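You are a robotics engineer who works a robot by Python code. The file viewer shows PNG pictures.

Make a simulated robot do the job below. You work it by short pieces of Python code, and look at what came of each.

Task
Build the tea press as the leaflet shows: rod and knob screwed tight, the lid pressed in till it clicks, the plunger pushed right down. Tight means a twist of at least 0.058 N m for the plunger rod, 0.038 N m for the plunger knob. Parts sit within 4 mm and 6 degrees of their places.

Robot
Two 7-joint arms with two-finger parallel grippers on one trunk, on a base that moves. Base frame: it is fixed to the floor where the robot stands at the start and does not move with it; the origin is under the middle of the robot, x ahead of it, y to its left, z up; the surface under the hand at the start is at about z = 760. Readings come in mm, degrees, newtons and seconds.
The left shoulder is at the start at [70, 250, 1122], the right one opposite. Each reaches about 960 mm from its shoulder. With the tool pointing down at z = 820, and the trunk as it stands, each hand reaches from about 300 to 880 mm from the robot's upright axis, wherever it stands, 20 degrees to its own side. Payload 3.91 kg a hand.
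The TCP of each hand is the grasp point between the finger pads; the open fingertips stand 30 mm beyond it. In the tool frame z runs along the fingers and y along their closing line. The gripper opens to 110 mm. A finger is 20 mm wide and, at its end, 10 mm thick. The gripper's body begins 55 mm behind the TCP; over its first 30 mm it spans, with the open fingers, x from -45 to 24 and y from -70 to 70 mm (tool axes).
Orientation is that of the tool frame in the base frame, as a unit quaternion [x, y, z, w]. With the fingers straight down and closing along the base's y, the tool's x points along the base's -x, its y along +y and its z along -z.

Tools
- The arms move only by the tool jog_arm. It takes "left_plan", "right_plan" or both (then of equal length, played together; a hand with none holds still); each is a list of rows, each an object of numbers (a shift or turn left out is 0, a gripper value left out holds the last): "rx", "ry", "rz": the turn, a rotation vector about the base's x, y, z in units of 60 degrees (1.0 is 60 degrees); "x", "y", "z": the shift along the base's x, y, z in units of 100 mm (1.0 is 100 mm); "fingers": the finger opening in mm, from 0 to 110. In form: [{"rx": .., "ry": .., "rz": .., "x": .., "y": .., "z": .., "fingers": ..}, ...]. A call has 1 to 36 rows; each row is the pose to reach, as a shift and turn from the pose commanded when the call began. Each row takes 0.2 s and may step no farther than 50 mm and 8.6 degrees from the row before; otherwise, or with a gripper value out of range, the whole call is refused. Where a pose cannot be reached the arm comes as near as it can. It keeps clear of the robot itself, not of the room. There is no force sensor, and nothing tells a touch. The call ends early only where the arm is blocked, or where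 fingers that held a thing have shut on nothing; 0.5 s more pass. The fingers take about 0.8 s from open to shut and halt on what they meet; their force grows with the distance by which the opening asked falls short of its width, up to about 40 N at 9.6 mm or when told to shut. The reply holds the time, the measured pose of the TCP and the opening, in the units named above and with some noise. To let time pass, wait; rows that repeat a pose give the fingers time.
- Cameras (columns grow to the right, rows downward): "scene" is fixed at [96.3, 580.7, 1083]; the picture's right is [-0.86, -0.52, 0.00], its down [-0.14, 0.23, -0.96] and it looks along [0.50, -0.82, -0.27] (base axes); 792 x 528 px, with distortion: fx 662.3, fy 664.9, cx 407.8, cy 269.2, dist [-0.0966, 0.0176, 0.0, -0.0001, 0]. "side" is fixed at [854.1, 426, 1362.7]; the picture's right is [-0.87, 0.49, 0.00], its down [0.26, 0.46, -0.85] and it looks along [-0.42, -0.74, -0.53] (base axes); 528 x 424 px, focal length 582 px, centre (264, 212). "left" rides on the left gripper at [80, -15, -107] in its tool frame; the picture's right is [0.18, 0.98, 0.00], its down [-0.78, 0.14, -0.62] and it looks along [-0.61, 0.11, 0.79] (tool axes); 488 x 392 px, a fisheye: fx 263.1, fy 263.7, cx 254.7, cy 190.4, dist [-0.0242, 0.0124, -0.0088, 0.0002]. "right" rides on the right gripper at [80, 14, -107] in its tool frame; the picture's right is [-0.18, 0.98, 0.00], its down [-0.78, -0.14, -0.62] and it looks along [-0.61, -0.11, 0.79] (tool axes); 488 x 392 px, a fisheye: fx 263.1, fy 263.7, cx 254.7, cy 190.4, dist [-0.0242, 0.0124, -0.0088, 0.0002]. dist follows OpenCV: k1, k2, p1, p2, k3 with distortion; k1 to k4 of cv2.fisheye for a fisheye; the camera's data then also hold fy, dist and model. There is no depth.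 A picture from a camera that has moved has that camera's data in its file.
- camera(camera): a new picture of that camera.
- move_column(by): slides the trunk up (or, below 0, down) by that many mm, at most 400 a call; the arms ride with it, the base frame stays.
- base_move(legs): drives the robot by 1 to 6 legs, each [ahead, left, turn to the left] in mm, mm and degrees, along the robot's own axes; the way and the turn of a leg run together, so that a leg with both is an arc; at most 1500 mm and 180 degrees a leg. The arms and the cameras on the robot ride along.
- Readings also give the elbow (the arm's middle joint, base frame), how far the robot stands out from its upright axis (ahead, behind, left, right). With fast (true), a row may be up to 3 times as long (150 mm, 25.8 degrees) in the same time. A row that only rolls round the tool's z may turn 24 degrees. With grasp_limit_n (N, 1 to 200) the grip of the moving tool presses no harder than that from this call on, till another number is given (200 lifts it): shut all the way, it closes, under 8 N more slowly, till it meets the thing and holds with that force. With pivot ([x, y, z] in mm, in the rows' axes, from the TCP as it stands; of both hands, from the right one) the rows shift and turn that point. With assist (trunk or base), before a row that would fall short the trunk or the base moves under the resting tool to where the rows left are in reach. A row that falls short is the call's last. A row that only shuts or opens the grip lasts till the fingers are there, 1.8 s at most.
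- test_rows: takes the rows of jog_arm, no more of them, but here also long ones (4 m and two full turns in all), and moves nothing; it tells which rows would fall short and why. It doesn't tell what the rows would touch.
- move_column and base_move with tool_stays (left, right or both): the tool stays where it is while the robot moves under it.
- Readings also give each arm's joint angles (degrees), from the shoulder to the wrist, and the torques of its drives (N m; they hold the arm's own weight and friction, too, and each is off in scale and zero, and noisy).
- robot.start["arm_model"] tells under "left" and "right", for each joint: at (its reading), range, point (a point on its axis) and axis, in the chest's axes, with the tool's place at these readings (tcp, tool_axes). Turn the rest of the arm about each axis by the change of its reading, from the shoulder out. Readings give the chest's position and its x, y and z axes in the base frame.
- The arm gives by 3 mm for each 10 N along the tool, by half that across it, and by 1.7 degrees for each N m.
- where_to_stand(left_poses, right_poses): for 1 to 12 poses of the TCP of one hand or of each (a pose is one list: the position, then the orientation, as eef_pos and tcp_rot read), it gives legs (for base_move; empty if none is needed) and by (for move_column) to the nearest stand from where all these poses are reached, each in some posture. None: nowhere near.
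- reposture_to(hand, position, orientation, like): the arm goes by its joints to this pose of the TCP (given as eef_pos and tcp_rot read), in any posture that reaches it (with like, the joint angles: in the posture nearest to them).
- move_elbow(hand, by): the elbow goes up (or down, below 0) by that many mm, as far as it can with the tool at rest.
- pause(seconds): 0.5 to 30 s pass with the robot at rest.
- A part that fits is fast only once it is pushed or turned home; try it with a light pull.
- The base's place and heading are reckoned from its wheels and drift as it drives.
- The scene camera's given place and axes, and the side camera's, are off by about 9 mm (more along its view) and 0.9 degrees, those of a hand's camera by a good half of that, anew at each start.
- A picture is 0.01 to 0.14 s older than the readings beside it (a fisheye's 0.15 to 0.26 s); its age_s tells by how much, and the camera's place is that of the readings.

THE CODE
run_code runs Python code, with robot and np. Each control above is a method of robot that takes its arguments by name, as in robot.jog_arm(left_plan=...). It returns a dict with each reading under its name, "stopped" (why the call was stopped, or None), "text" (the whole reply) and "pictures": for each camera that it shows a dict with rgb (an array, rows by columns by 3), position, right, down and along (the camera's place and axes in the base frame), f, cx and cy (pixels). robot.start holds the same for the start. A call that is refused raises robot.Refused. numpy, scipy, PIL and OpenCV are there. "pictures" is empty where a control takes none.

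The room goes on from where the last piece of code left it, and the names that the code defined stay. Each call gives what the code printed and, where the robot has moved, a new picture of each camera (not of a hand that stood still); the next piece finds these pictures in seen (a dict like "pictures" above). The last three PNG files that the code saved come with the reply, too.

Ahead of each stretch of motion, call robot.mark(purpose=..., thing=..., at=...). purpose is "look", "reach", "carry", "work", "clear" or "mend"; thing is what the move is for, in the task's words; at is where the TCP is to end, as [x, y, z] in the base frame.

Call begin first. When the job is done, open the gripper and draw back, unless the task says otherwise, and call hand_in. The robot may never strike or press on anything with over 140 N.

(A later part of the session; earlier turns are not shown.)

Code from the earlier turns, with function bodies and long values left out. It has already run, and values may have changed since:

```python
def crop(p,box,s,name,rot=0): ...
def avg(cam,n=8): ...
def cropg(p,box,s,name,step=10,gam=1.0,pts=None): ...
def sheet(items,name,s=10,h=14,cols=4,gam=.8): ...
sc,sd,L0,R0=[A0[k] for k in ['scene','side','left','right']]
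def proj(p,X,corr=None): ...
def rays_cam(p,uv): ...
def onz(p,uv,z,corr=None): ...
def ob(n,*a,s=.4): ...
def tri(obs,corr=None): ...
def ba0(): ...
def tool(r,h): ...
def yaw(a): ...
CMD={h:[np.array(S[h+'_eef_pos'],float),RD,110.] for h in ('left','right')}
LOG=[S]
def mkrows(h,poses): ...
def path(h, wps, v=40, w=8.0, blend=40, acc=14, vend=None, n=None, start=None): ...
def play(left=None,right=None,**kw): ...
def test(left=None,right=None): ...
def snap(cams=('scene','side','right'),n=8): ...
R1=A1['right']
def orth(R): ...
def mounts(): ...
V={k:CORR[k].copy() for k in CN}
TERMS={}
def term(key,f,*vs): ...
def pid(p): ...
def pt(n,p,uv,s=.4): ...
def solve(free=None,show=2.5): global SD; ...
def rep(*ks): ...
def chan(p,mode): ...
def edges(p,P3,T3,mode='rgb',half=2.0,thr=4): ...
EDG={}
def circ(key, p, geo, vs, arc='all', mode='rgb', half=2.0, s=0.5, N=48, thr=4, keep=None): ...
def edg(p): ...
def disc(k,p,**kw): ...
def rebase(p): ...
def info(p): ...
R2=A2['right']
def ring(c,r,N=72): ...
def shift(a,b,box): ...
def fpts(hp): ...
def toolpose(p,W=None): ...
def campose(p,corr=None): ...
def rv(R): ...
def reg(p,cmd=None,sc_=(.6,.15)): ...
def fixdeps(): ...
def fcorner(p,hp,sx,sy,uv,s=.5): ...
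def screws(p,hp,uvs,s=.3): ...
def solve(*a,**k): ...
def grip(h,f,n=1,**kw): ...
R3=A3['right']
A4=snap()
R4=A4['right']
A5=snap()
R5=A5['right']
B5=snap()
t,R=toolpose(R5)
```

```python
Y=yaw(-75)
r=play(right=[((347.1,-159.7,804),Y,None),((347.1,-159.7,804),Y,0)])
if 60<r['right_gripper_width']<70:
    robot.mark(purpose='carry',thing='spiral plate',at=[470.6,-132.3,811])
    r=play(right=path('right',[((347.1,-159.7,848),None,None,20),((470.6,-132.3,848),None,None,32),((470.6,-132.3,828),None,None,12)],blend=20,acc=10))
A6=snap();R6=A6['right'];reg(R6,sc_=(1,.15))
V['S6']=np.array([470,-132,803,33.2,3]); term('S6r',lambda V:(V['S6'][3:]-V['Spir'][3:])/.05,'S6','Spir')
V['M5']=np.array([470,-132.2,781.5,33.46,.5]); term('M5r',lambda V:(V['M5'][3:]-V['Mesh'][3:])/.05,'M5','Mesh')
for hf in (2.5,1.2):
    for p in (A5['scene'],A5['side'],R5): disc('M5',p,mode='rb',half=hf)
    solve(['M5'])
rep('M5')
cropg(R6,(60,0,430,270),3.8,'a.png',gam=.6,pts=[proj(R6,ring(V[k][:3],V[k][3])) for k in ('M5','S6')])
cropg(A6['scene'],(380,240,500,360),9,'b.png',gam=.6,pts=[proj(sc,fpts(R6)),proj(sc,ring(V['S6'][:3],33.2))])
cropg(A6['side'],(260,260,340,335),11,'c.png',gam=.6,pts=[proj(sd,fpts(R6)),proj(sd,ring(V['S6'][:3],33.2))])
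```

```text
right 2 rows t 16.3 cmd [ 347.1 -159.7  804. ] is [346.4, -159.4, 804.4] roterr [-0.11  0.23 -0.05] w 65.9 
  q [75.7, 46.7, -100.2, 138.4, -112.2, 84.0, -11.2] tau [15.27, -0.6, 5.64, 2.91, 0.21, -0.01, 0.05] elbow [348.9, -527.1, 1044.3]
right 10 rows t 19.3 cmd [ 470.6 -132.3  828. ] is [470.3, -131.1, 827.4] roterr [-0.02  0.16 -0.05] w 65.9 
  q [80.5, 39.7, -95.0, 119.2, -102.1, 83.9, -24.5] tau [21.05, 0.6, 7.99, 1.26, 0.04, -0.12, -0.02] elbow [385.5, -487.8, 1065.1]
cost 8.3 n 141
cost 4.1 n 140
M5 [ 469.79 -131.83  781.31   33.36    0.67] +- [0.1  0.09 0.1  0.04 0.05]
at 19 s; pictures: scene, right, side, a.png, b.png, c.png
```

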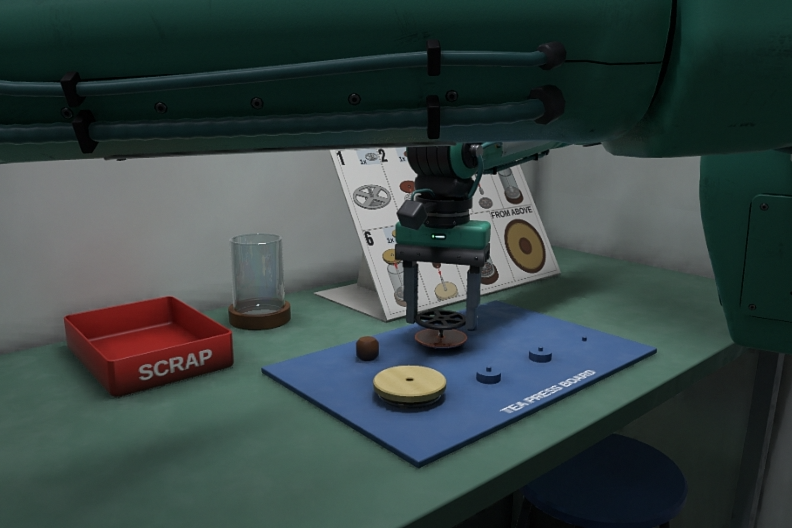

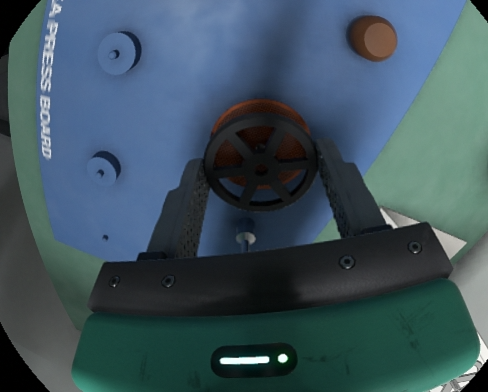

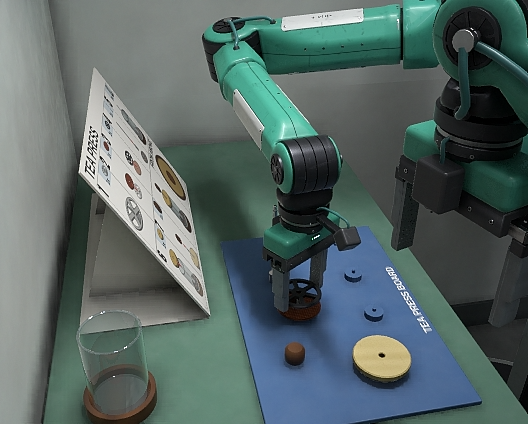

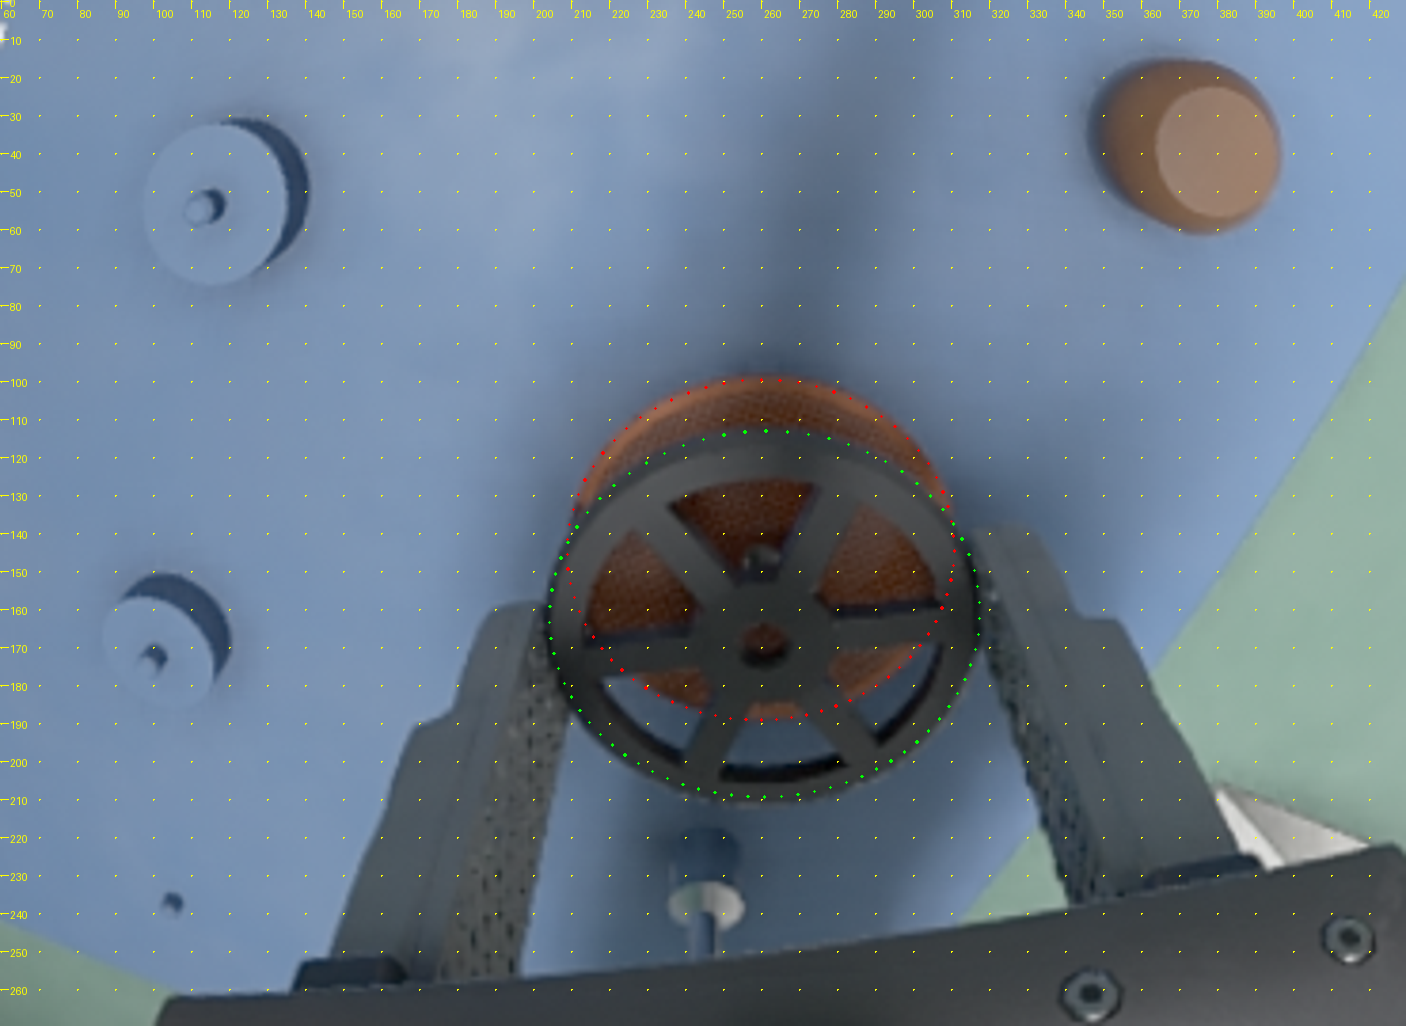

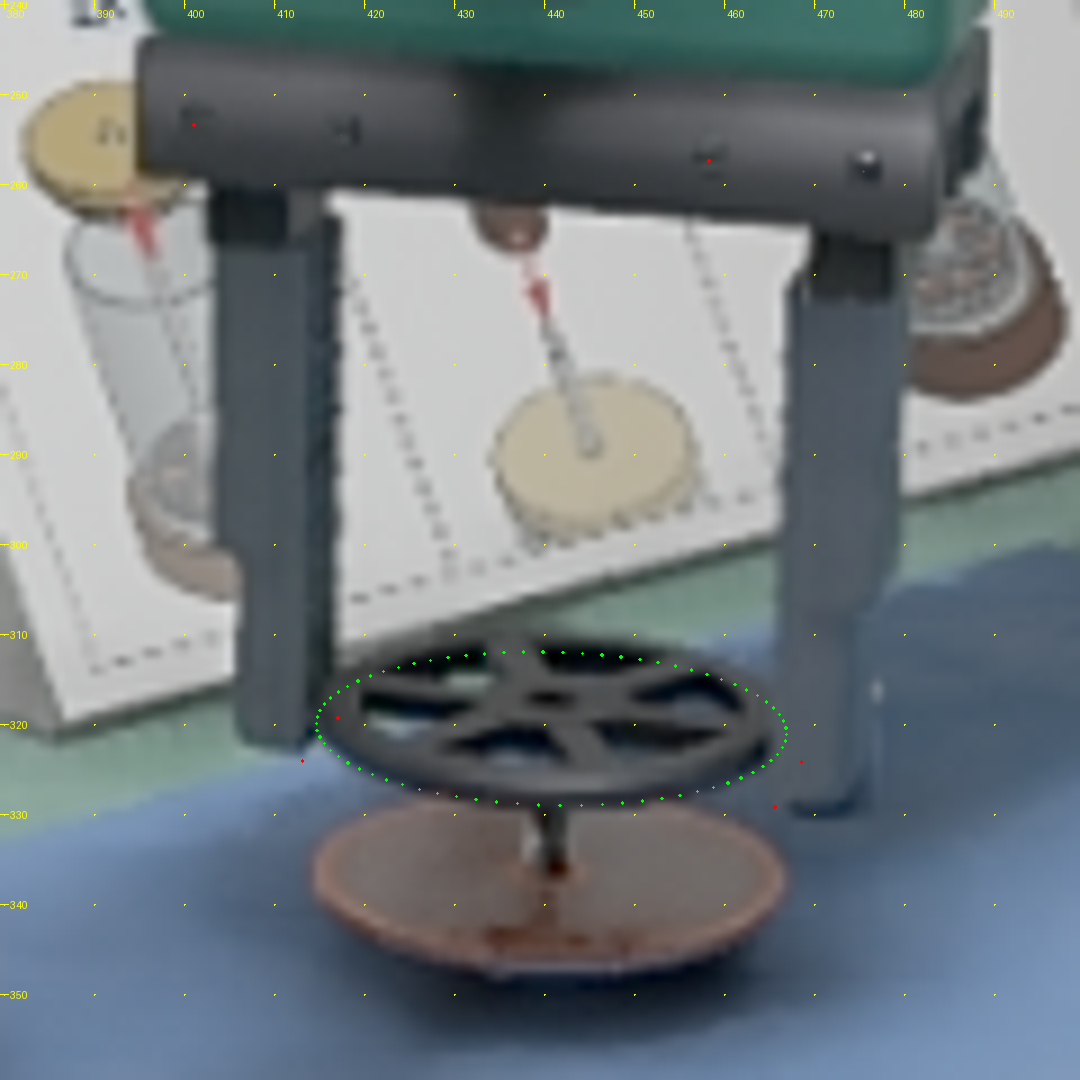

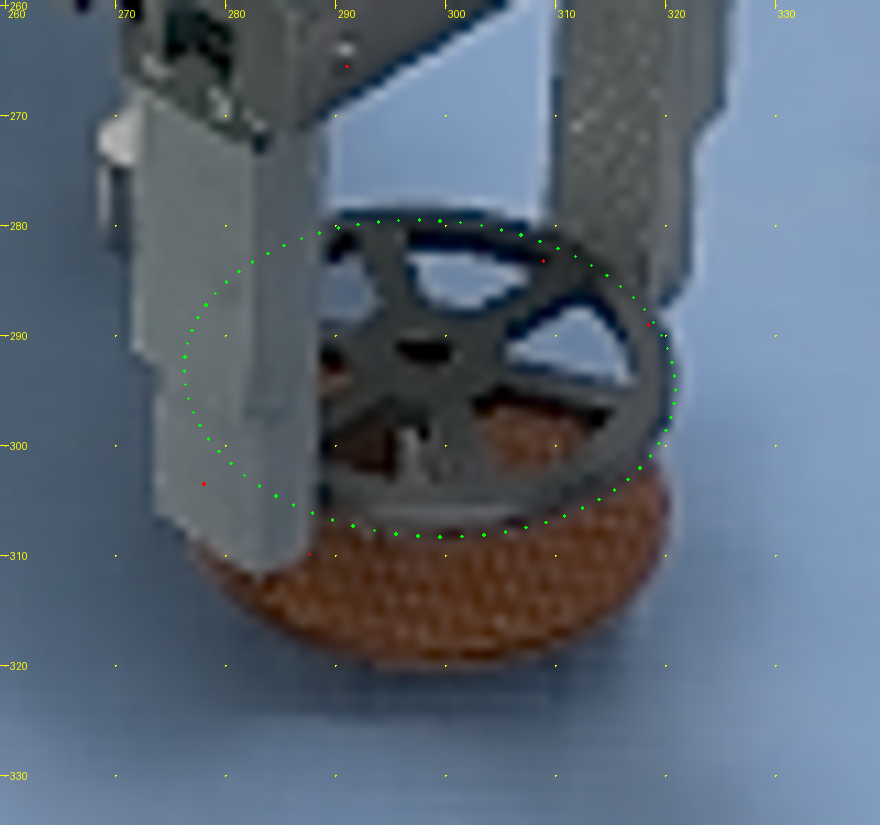

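```python
V['S6'][2]=805.5
screws(A6['scene'],R6,[(475.7,258.0),(458.1,256.8),(417.9,253.9),(401.3,252.5)],.4)
pt('knob',R6,(380,39.2));pt('meshpin',R6,(111.8,54.6),.6);pt('spirpin',R6,(98,174.6),.6);pt('lfL',R6,(379,206.3),.7)
solve([R6['key']])
for hf in (2.,1.2):
    disc('S6',R6,half=hf,keep=lambda uv:(uv[:,0]>210)&(uv[:,0]<313));disc('S6',A6['scene'],half=hf,keep=lambda uv:(uv[:,0]<463)&(uv[:,0]>419));disc('S6',A6['side'],half=hf,keep=lambda uv:uv[:,0]>290)
    circ('M5',R6,lambda V:(V['M5'][:3]-[0,0,.6],V['M5'][3]),['M5'],'near',mode='rb',half=hf,keep=lambda uv:uv[:,1]<125)
    solve()
rep('S6','M5','stud',R6['key'])
print(V['S6'][:3]-V['stud'],tri([(sc,(440.6,317.0)),(sd,(298,291.3)),(R6,(260.6,169.2))])-V['stud'])
```

```text
cost 5.3 n 28
cost 217.3 n 1296
  big cmTright12 [-0.48 -0.54  5.29 -0.9  -1.45 -0.13]
  big c S6 far scene16 [-3.52  0.7   0.72  0.14 -0.05 -0.23 -0.42 -0.61]
  big c S6 near scene16 1.6018292187953957
  big c S6 near side17 1.6128276508389592
cost 191.8 n 1292
  big cmTright12 [-0.46 -0.57  5.29 -0.92 -1.45 -0.11]
S6 [ 469.83 -131.82  805.5    33.19    3.06] +- [0.37 0.44 1.14 0.11 0.21]
M5 [ 469.99 -131.65  781.22   33.35    0.68] +- [0.36 0.42 1.13 0.09 0.15]
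stud [ 470.19 -132.05  794.86] +- [0.38 0.43 1.27]
Tright14 [-0.77  0.33 -0.29 -0.03  0.03 -0.06] +- [0.35 0.37 0.4  0.11 0.1  0.1 ]
[-0.36  0.23 10.64] [ 0.2  -0.21 11.84]
at 19 s; pictures: none, as the robot has not moved
```

```python
r=play(right=path('right',[((470.8,-132.4,809),None,None,6)],acc=6))
A7=snap();R7=A7['right'];reg(R7,sc_=(1,.15))
cropg(R7,(170,90,370,250),5,'a.png',gam=.6)
cropg(A7['scene'],(395,300,490,365),12,'b.png',gam=.6)
```

```text
right 5 rows t 20.8 cmd [ 470.8 -132.4  809. ] is [469.7, -131.5, 810.1] roterr [ 0.02 -0.16 -0.21] w 65.9 
  q [78.8, 39.6, -96.0, 118.5, -104.3, 82.6, -24.7] tau [18.32, -1.65, 6.71, 1.46, 0.48, -0.19, -0.15] elbow [384.2, -490.1, 1052.6]
at 21 s; pictures: scene, right, side, a.png, b.png
```

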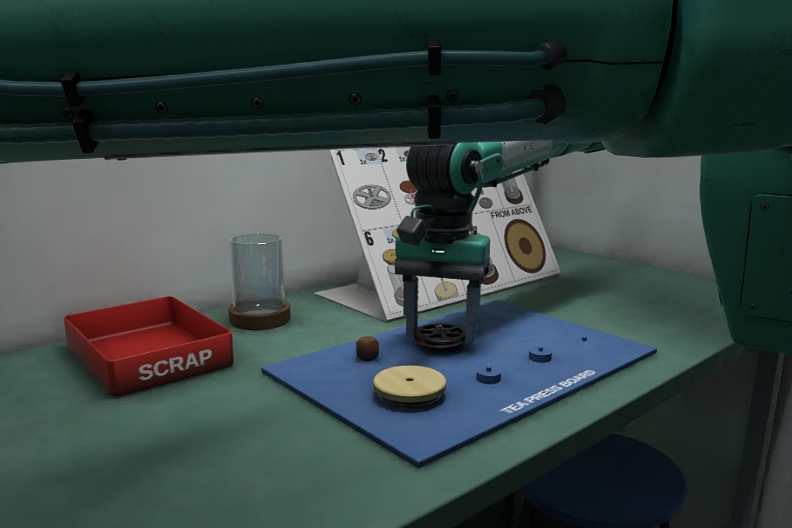

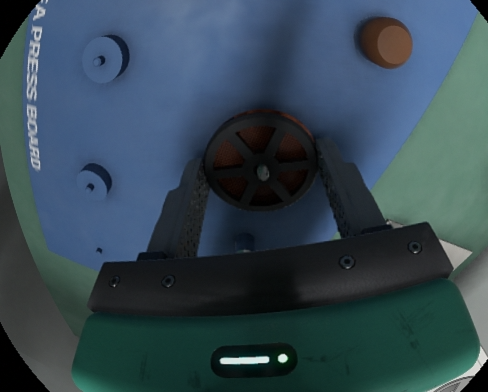

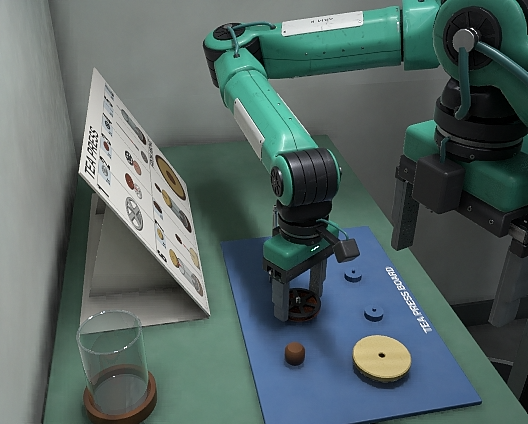

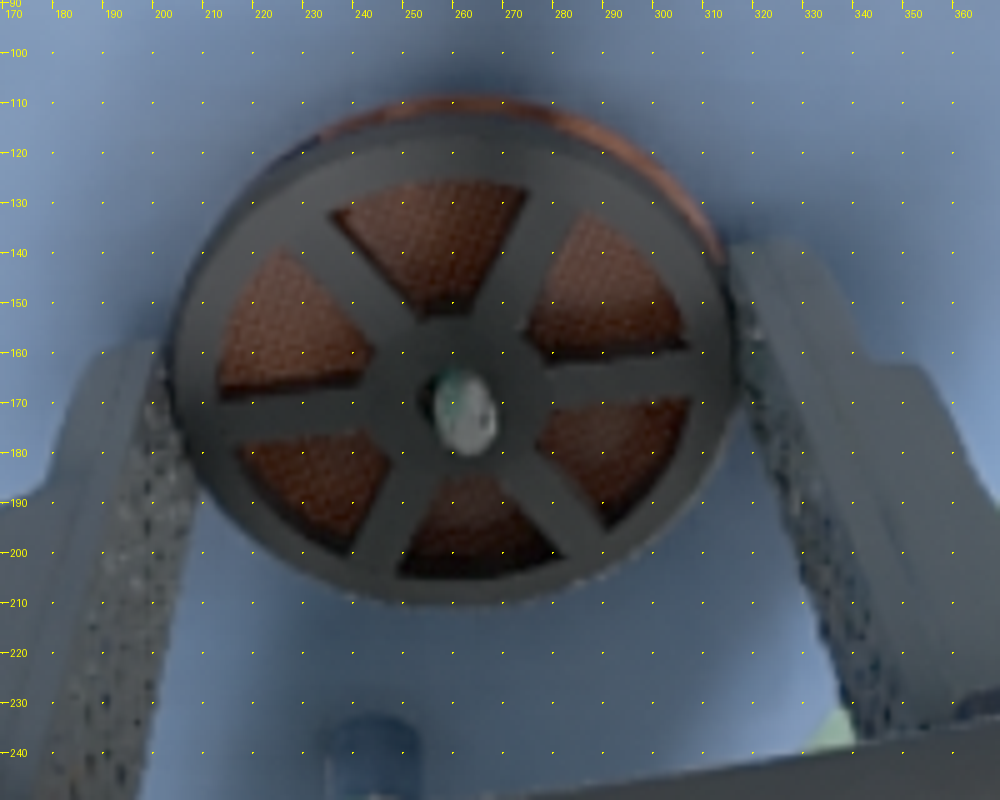

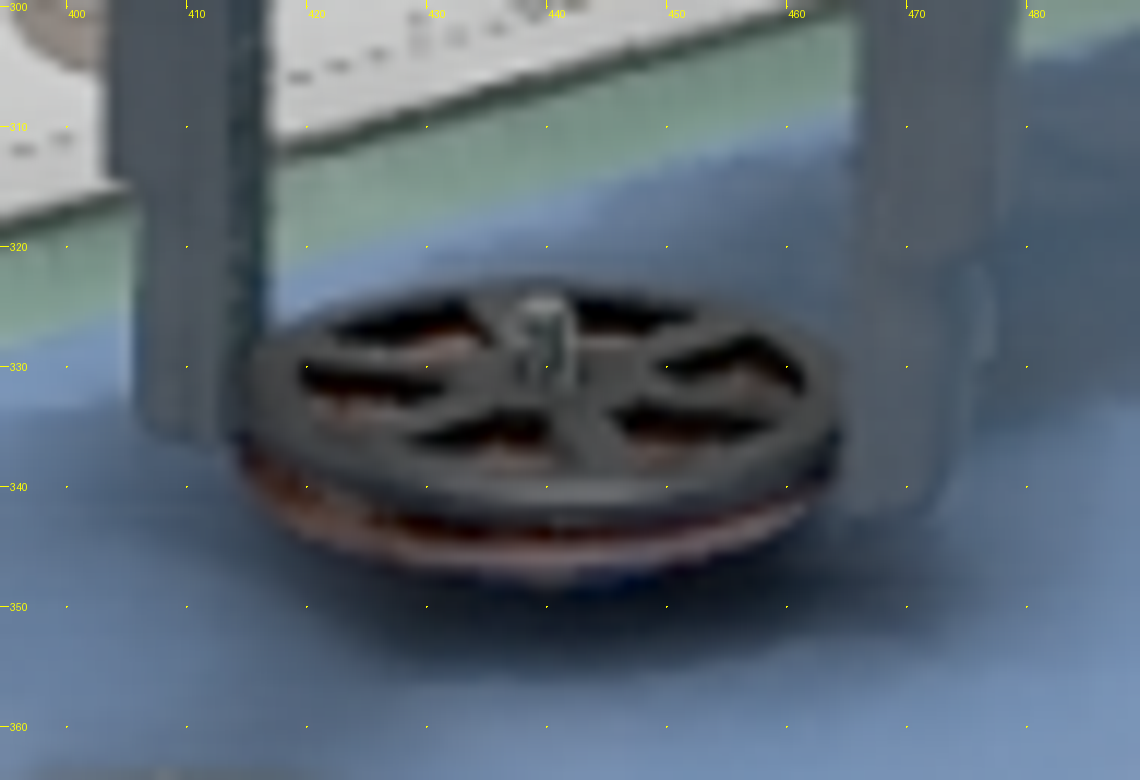

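```python
robot.mark(purpose='clear',thing='spiral plate',at=[470.8,-132.4,809])
r=grip('right',78)
rep('rodtop')
g=np.r_[V['rodtop'][:2]+[.8,-.3],891]
robot.mark(purpose='reach',thing='plunger rod',at=g.tolist())
pp=path('right',[((470.8,-132.4,840),yaw(-68),78,20),((470.8,-132.4,972),yaw(0),40,30),((g[0],g[1],972),yaw(45),30,30),(g,yaw(62),22,20)],blend=30,w=8.4,acc=10)
print([(q[0].round().tolist()) for q in pp])
r=play(right=pp)
A8=snap();R8=A8['right'];reg(R8,sc_=(1,.15))
rodline=lambda c,z0,z1:np.array([[c[0],c[1],z] for z in np.linspace(z0,z1,30)])
cropg(R8,(0,0,488,270),3,'a.png',gam=.6,pts=[proj(R8,ring(V['M5'][:3],33.3)),proj(R8,rodline(V['rodtop'],768,V['rodtop'][2]))],step=20)
cropg(A8['scene'],(400,150,530,365),5,'b.png',gam=.6,pts=[proj(sc,fpts(R8)),proj(sc,ring(V['M5'][:3],33.3))])
cropg(A8['side'],(230,140,340,335),6,'c.png',gam=.6,pts=[proj(sd,fpts(R8)),proj(sd,ring(V['M5'][:3],33.3))])
```

```text
right 1 rows t 21.4 cmd [ 470.8 -132.4  809. ] is [470.4, -132.2, 807.6] roterr [ 0.02 -0.16 -0.05] w 78.0 
  q [78.7, 39.7, -96.1, 118.4, -104.5, 82.4, -24.8] tau [21.21, -0.42, 8.39, 1.06, 0.22, 0.09, -0.13] elbow [387.8, -489.2, 1051.0]
rodtop [ 465.21 -214.1   911.21] +- [0.48 0.57 1.18]
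[[471.0, -132.0, 814.0], [471.0, -132.0, 828.0], [471.0, -132.0, 848.0], [471.0, -132.0, 865.0], [471.0, -132.0, 881.0], [471.0, -132.0, 896.0], [471.0, -132.0, 912.0], [471.0, -132.0, 928.0], [471.0, -132.0, 944.0], [471.0, -135.0, 957.0], [470.0, -141.0, 966.0], [470.0, -151.0, 971.0], [469.0, -165.0, 972.0], [468.0, -180.0, 972.0], [467.0, -194.0, 971.0], [466.0, -206.0, 965.0], [466.0, -214.0, 948.0], [466.0, -214.0, 929.0], [466.0, -214.0, 910.0], [466.0, -214.0, 896.0], [466.0, -214.0, 891.0]]
right 21 rows t 26.1 cmd [ 466.01 -214.4   891.  ] is [464.6, -212.7, 889.9] roterr [ 0.08  0.31 -0.15] w 22.6 
  q [86.0, 52.9, -91.2, 124.4, -94.5, 87.9, -170.3] tau [18.49, 0.29, 8.56, -0.08, 0.0, -0.03, -0.13] elbow [329.0, -559.5, 1096.9]
at 26 s; pictures: scene, right, side, a.png, b.png, c.png
```

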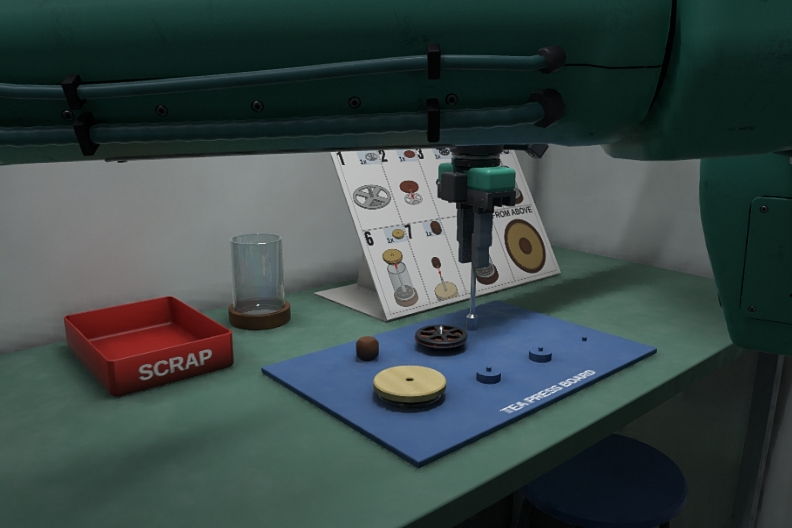

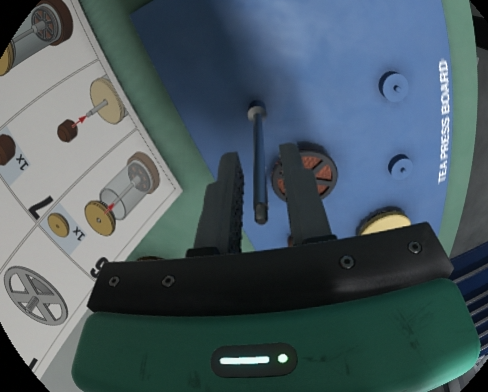

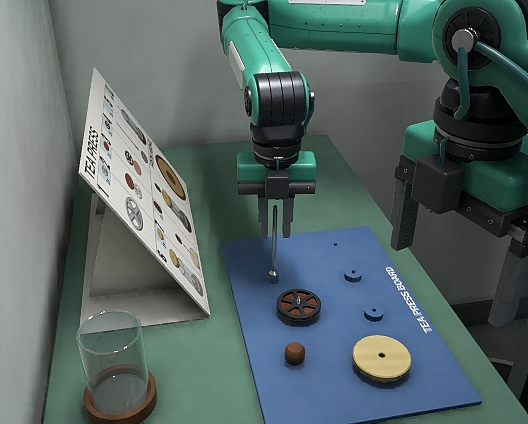

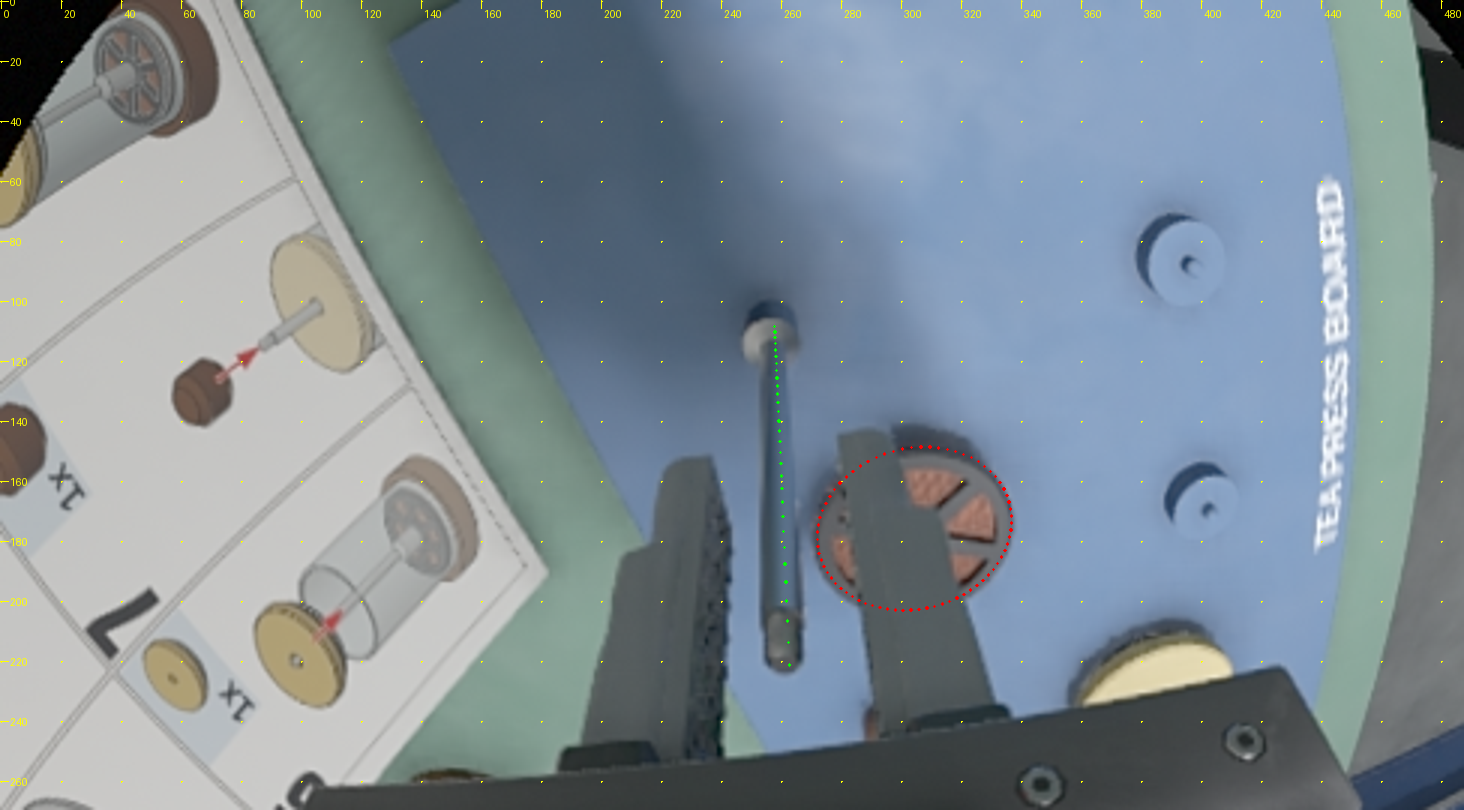

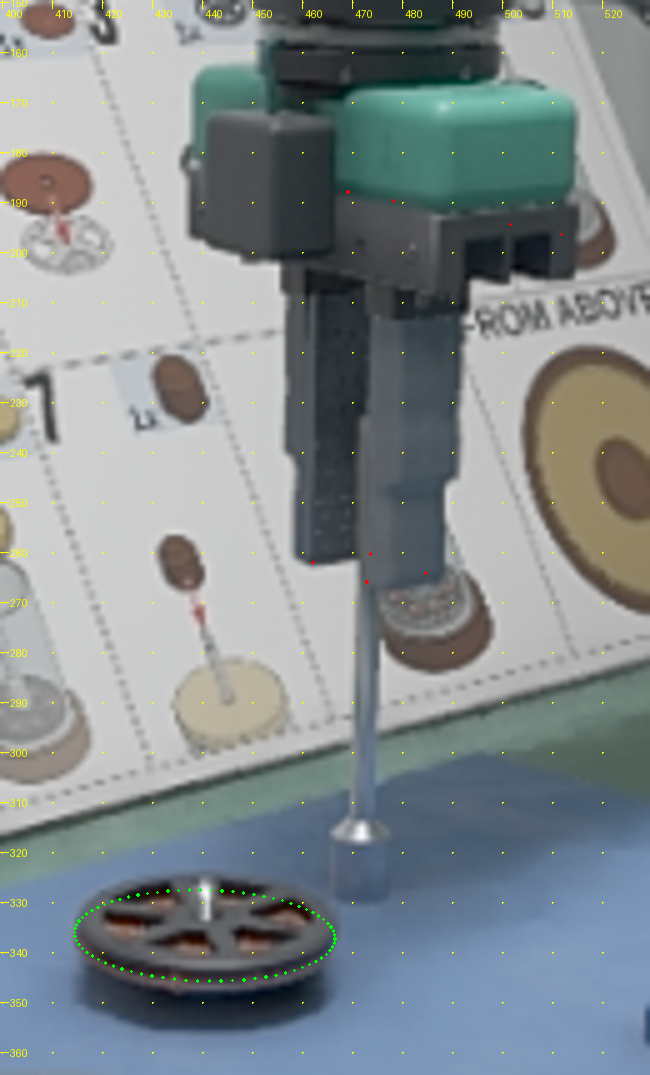

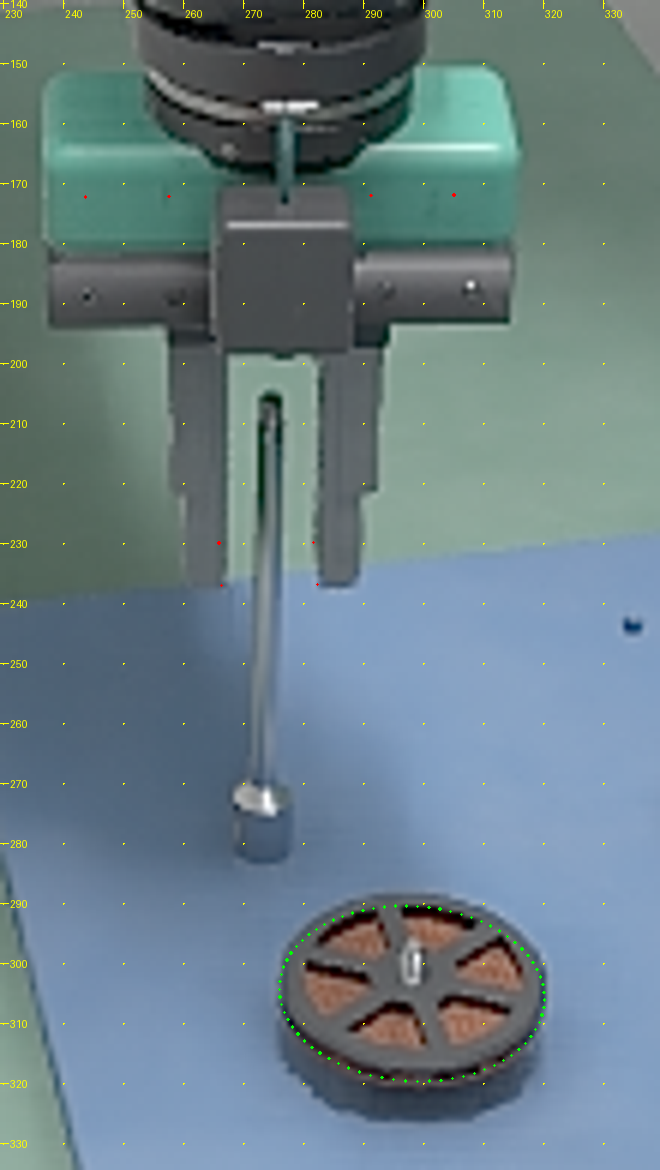

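```python
def cyl(key,p,geo,vs,ss,half=1.5,s=.5,thr=3,mode='rgb',keep=None):
    # geo(V)->(point, unit axis, radius); ss: distances along the axis
    ss=np.array(ss,float)
    def pts(V,sl,sg):
        c,a,r=geo(V); C=c+sl[:,None]*a; d=C-campose(p,V)[0]; n=np.cross(d,a); n/=np.linalg.norm(n,axis=1)[:,None]; return C+r*sg[:,None]*n
    sl=np.r_[ss,ss];sg=np.r_[np.ones(len(ss)),-np.ones(len(ss))]
    uv,n,ok=edges(p,pts(V,sl,sg),np.tile(geo(V)[1],(len(sl),1)),mode,half,thr)
    if keep is not None: ok&=keep(uv)
    ok=np.tile(ok[:len(ss)]&ok[len(ss):],2)
    sl,sg,uv,n=sl[ok],sg[ok],uv[ok],n[ok];k=f'cy {key} {pid(p)}';EDG[k]=(p,uv);m=len(sl)//2
    def f(V):
        e=((proj(p,pts(V,sl,sg),V)-uv)*n).sum(1)/s; return np.r_[(e[:m]+e[m:])*.7,(e[:m]-e[m:])*.2]
    if m>0: term(k,f,p['name'],*vs)
def axis(v): a=np.array([v[3],v[4],57.3]);return a/np.linalg.norm(a)
V['rodr']=np.array([3.,7.5])
V['Rod']=np.array([465.2,-214.1,768,0,0]); term('Rodz',lambda V:np.r_[(V['Rod'][2]-V['A'][2])/.1,V['Rod'][3:]/1],'Rod','A')
def rodfit(k,p,a,b,foot=True,**kw):
    cyl(k+'s',p,lambda V:(V[k][:3],axis(V[k]),V['rodr'][0]),[k,'rodr'],np.linspace(a,b,12),**kw)
    if foot: cyl(k+'f',p,lambda V:(V[k][:3],axis(V[k]),V['rodr'][1]),[k,'rodr'],np.linspace(3,13,4),**kw)
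sheet([(R8,proj(R8,V[n])[0],[proj(R8,V[n])]) for n in ('D','lfL','spirpin','meshpin','rodtop')]+[(R8,(236,153)),(R8,(280,146)),(R8,(257,110))],'a.png',gam=.7)
cropg(A8['scene'],(410,315,485,360),16,'b.png',gam=.6)
```

```text
at 26 s; pictures: a.png, b.png
```

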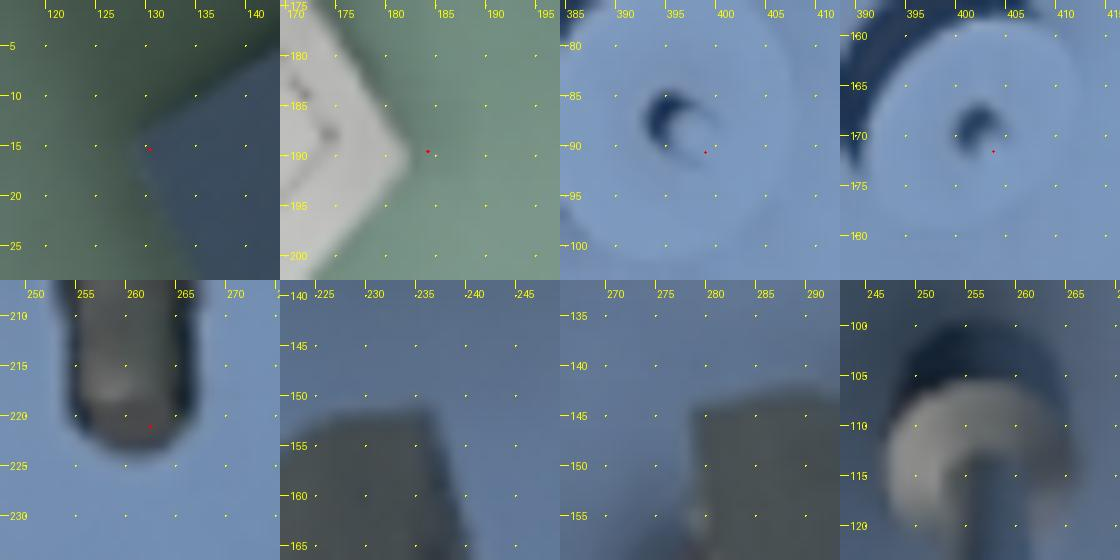

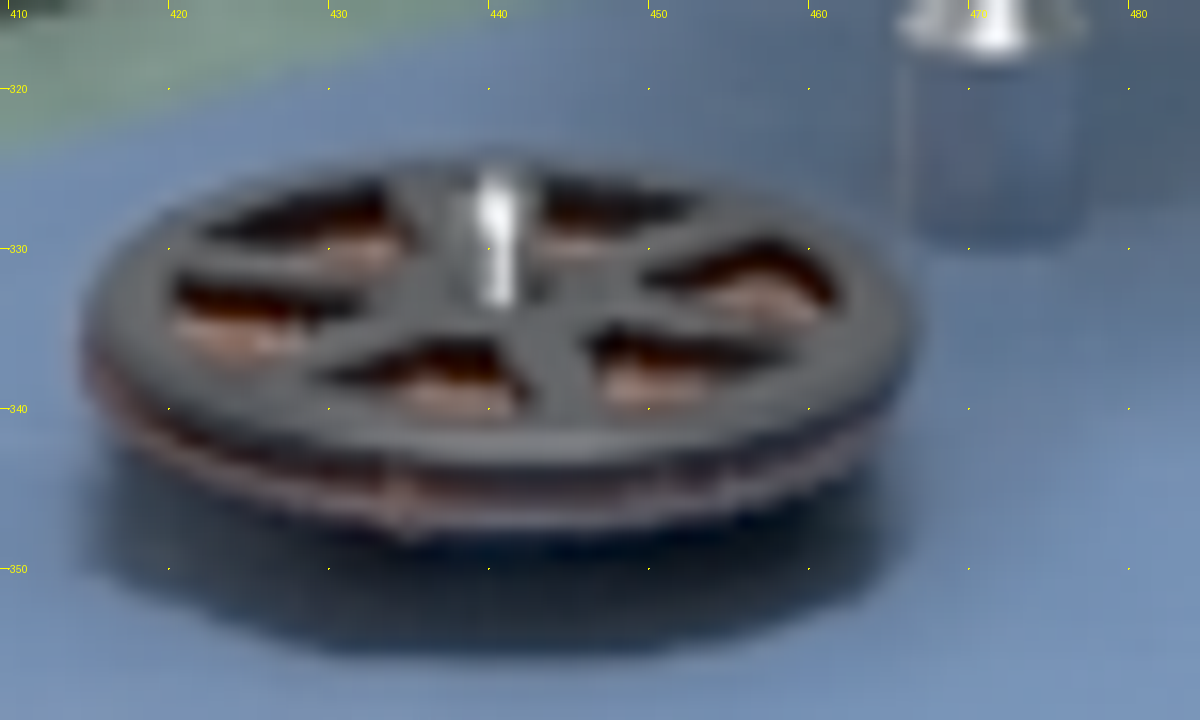

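```python
pt('D',R8,(128.4,13.9),.5);pt('lfL',R8,(182.7,190.4),.5);pt('spirpin',R8,(398,89.2),.6);pt('meshpin',R8,(403.6,171.4),.6);pt('rodtop',R8,(260.8,220.8),.5)
fcorner(R8,R8,1,-1,(236.8,151.2));fcorner(R8,R8,1,1,(278.4,144.2))
fcorner(A8['side'],R8,-1,-1,(266.9,237.2));fcorner(A8['side'],R8,-1,1,(282.5,237.2))
solve()
for hf in (2,1.2):
    rodfit('Rod',sc,24,130,half=hf);rodfit('Rod',sd,24,130,half=hf);rodfit('Rod',R8,45,128,foot=False,half=hf)
    term('rt',lambda V:(V['Rod'][:2]+axis(V['Rod'])[:2]*143.5-V['rodtop'][:2])/.1,'Rod','rodtop')
    solve()
rep('Rod','rodr','rodtop','stud','A',R8['key'],'right','offright','fing')
t,R=toolpose(R8)
for s_ in (0,95,143): print('in tool',(V['Rod'][:3]+axis(V['Rod'])*s_-t)@R)
```

```text
code12:56: RuntimeWarning: invalid value encountered in sqrt
  V.update(un(s.x)); sd_=np.sqrt(np.diag(np.linalg.pinv(s.jac.T@s.jac)))
cost 203.1 n 1332
  big cmTright12 [-0.42 -0.64  5.23 -1.07 -1.46 -0.1 ]
cost 836.4 n 1348
  big cmTright12 [-0.23 -0.67  5.29 -1.04 -1.45 -0.06]
  big Rodz [ -0.01  69.21 -17.84]
  big cy Rods scene0 [145.44 174.03   0.27  -0.27]
  big cy Rodf scene0 [-5.41 -0.15 10.27 -0.4  -0.59  0.22]
  big cy Rodf side3 [-0.9   1.44  5.48  1.25  0.77  0.21]
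cost 340.3 n 1344
  big cmTright12 [-0.21 -0.63  5.27 -1.05 -1.45 -0.09]
  big Rodz [  0.17  69.04 -17.54]
  big cy Rodf side3 [-0.35  1.98  6.01  0.99  0.51 -0.05]
Rod [ 356.36 -186.18  767.7    69.04  -17.54] +- [0.57 0.84 1.15 0.71 0.59]
rodr [ 2.6  11.42] +- [1.31 1.49]
rodtop [ 464.78 -213.72  911.34] +- [0.36 0.47 1.16]
stud [ 470.14 -131.96  794.95] +- [0.33 0.38 1.27]
A [619.41  39.66 767.68] +- [0.74 0.77 1.15]
Tright19 [-1.23  2.04 -1.18 -0.08  0.17 -0.13] +- [0.35 0.44 0.43 0.1  0.1  0.1 ]
right [-3.36 -2.53  1.64  0.31  0.08  0.31] +- [0.15 0.69 0.9  0.09 0.07 0.06]
offright [-0.81  0.85 -0.66 -0.08  0.05 -0.11] +- [0.37 0.4  0.44 0.08 0.08 0.08]
fing [ 9.67  0.86 29.36] +- [0.13 0.15 1.04]
in tool [ 27.71 107.72 122.4 ]
in tool [10.11 35.97 62.67]
in tool [ 1.22 -0.28 32.49]
at 26 s; pictures: none, as the robot has not moved
```

```python
def solve(free=None,show=3.0):
    fixdeps()
    ks=[k for k in V if (free is None or k in free) and any(k in vs for f,vs in TERMS.values())]
    T={k:v for k,v in TERMS.items() if set(v[1])&set(ks)}
    off=np.r_[0,np.cumsum([len(V[k]) for k in ks])]; ix={k:off[i] for i,k in enumerate(ks)}
    def un(x): W=dict(V); W.update({k:x[off[i]:off[i+1]].copy() for i,k in enumerate(ks)}); return W
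    x=np.concatenate([V[k] for k in ks]).astype(float)
    for it in range(12):
        W=un(x);B=[];r=[]
        for f,vs in T.values():
            r0=np.ravel(f(W)); j=np.zeros((len(r0),len(x)))
            for k in set(vs):
                if k in ix:
                    for i in range(len(W[k])):
                        W[k][i]+=1e-4; j[:,ix[k]+i]=(np.ravel(f(W))-r0)/1e-4; W[k][i]-=1e-4
            B.append(j);r.append(r0)
        J=np.vstack(B);r=np.concatenate(r);w=1/np.sqrt(1+(r/1.5)**2);H=J.T@(J*w[:,None])+1e-4*np.eye(len(x))
        dx=-np.linalg.solve(H,J.T@(w*r)); x=x+dx
        if np.abs(dx).max()<.01: break
    V.update(un(x)); sd_=np.sqrt(np.diag(np.linalg.inv(H)))
    global SD; SD={k:sd_[off[i]:off[i+1]] for i,k in enumerate(ks)}
    print('cost',round((w*r*r).sum()/2,1),'n',len(r)-len(x),'its',it)
    for k,(f,_) in T.items():
        r=np.ravel(f(V))
        if (np.abs(r).max() if len(r)<=8 else r.std()*2)>show: print('  big',k,r if len(r)<=8 else r.std())
for k in list(TERMS):
    if k.startswith('cy Rod'): del TERMS[k]
for p in (R1,R2,R3,R4,R5):
    k=p['key']; term('cm'+k,lambda V,k=k:(V[k]-V['offright'])/[.8,.8,1.2,.15,.15,.15],k,'offright')
V['rodr']=np.array([3.,7.5]);term('rodr',lambda V:(V['rodr']-[3,7.5])/.5,'rodr')
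V['Rod']=np.array([464.9,-213.9,767.7,0,0])
solve()
for hf in (2,1.2):
    rodfit('Rod',sc,24,130,half=hf);rodfit('Rod',sd,24,130,half=hf);rodfit('Rod',R8,45,128,foot=False,half=hf)
    solve()
rep('Rod','rodr','rodtop','stud','A',R8['key'],'right','offright','fing')
t,R=toolpose(R8)
for s_ in (0,95,143): print('in tool',(V['Rod'][:3]+axis(V['Rod'])*s_-t)@R)
cropg(R8,(225,90,300,230),7,'a.png',gam=.6,pts=edg(R8));cropg(sc,(450,215,500,335),8,'b.png',gam=.6,pts=edg(sc));cropg(sd,(255,195,295,290),10,'c.png',gam=.6,pts=edg(sd))
```

```text
cost 177.3 n 1334 its 3
cost 189.0 n 1414 its 2
cost 183.9 n 1412 its 1
Rod [ 464.77 -213.95  767.46    0.1     0.01] +- [0.36 0.47 1.07 0.12 0.18]
rodr [3.42 7.68] +- [0.18 0.4 ]
rodtop [ 465.03 -213.92  911.37] +- [0.33 0.4  1.06]
stud [ 470.06 -131.93  794.89] +- [0.31 0.35 1.13]
A [619.61  39.85 767.46] +- [0.72 0.71 1.06]
Tright19 [-1.08  1.82 -1.13 -0.06  0.2  -0.13] +- [0.32 0.38 0.4  0.09 0.09 0.1 ]
right [-3.35 -2.52  1.4   0.32  0.07  0.31] +- [0.14 0.63 0.83 0.08 0.06 0.06]
offright [-0.93  0.91 -0.44 -0.07  0.06 -0.11] +- [0.39 0.4  0.5  0.08 0.07 0.08]
fing [ 9.7   0.93 29.38] +- [0.13 0.14 0.95]
in tool [  0.98  -0.82 122.41]
in tool [ 1.13 -0.71 27.41]
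in tool [  1.2   -0.65 -20.59]
at 26 s; pictures: a.png, b.png, c.png
```

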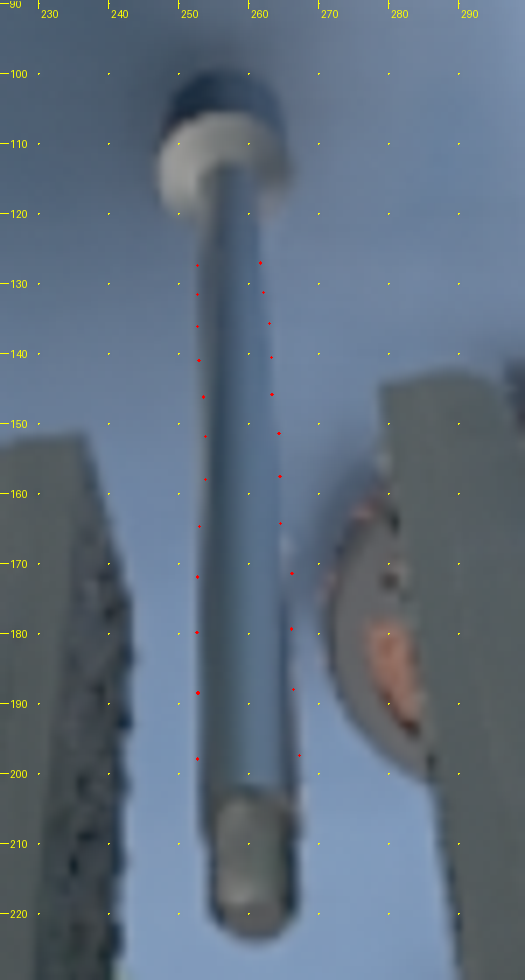

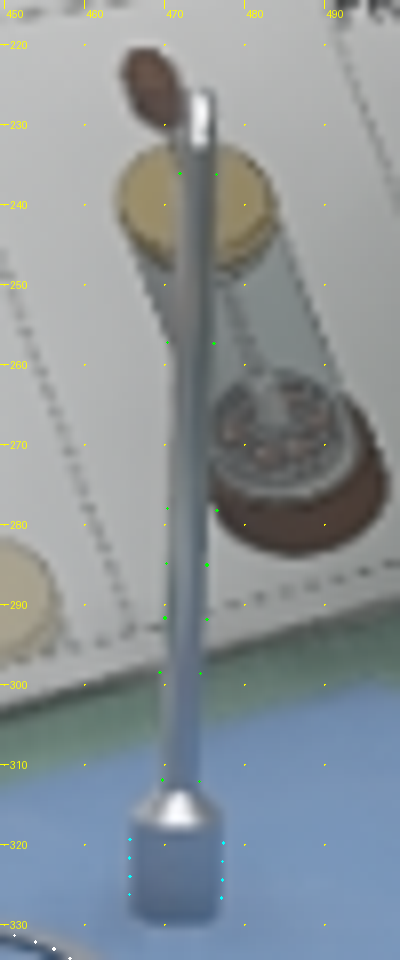

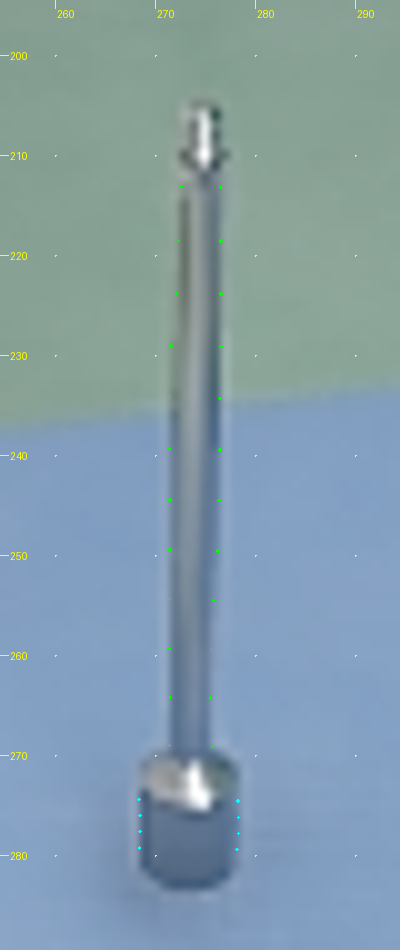

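```python
g=CMD['right'][0]+R@[1.1,-.7,0];Y=CMD['right'][1]
r=play(right=[(g,Y,None),(g,Y,0)],grasp_limit_n=25)
if 3<r['right_gripper_width']<9:
    c=np.array([470.8,-132.6])
    robot.mark(purpose='carry',thing='plunger rod',at=[*c,912])
    r=play(right=path('right',[(g+[0,0,48],None,None,18),((*c,940),yaw(66),None,25),((*c,923),None,None,10)],blend=16,acc=9))
A9=snap();R9=A9['right'];reg(R9,sc_=(1,.15))
t,R=toolpose(R9);ax=t+np.outer(np.linspace(-20.6,122.4,30),R[:,2])
cropg(R9,(0,0,488,270),3,'a.png',gam=.6,pts=[proj(R9,ring(V['M5'][:3],33.3)),proj(R9,ax)],step=20)
cropg(A9['scene'],(405,225,485,355),8,'b.png',gam=.6,pts=[proj(sc,fpts(R9)),proj(sc,rodline(V['stud'],795,900))])
cropg(A9['side'],(265,200,335,330),8,'c.png',gam=.6,pts=[proj(sd,fpts(R9)),proj(sd,rodline(V['stud'],795,900))])
```

```text
right 2 rows t 27.4 cmd [ 466.11 -215.7   891.  ] is [466.4, -215.1, 889.0] roterr [0.2  0.12 0.01] w 6.2 
  q [85.9, 53.3, -91.1, 124.5, -94.6, 87.6, -170.6] tau [18.58, -1.64, 8.23, -0.01, 0.1, 0.11, -0.1] elbow [327.0, -557.8, 1095.8]
right 9 rows t 29.7 cmd [ 470.8 -132.6  923. ] is [470.0, -131.2, 921.6] roterr [ 0.16 -0.03  0.08] w 6.1 
  q [89.2, 40.5, -89.5, 121.4, -90.8, 90.2, -165.1] tau [21.1, -1.43, 8.84, -1.27, 0.26, 0.15, -0.13] elbow [387.7, -493.7, 1111.0]
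at 30 s; pictures: scene, right, side, a.png, b.png, c.png
```

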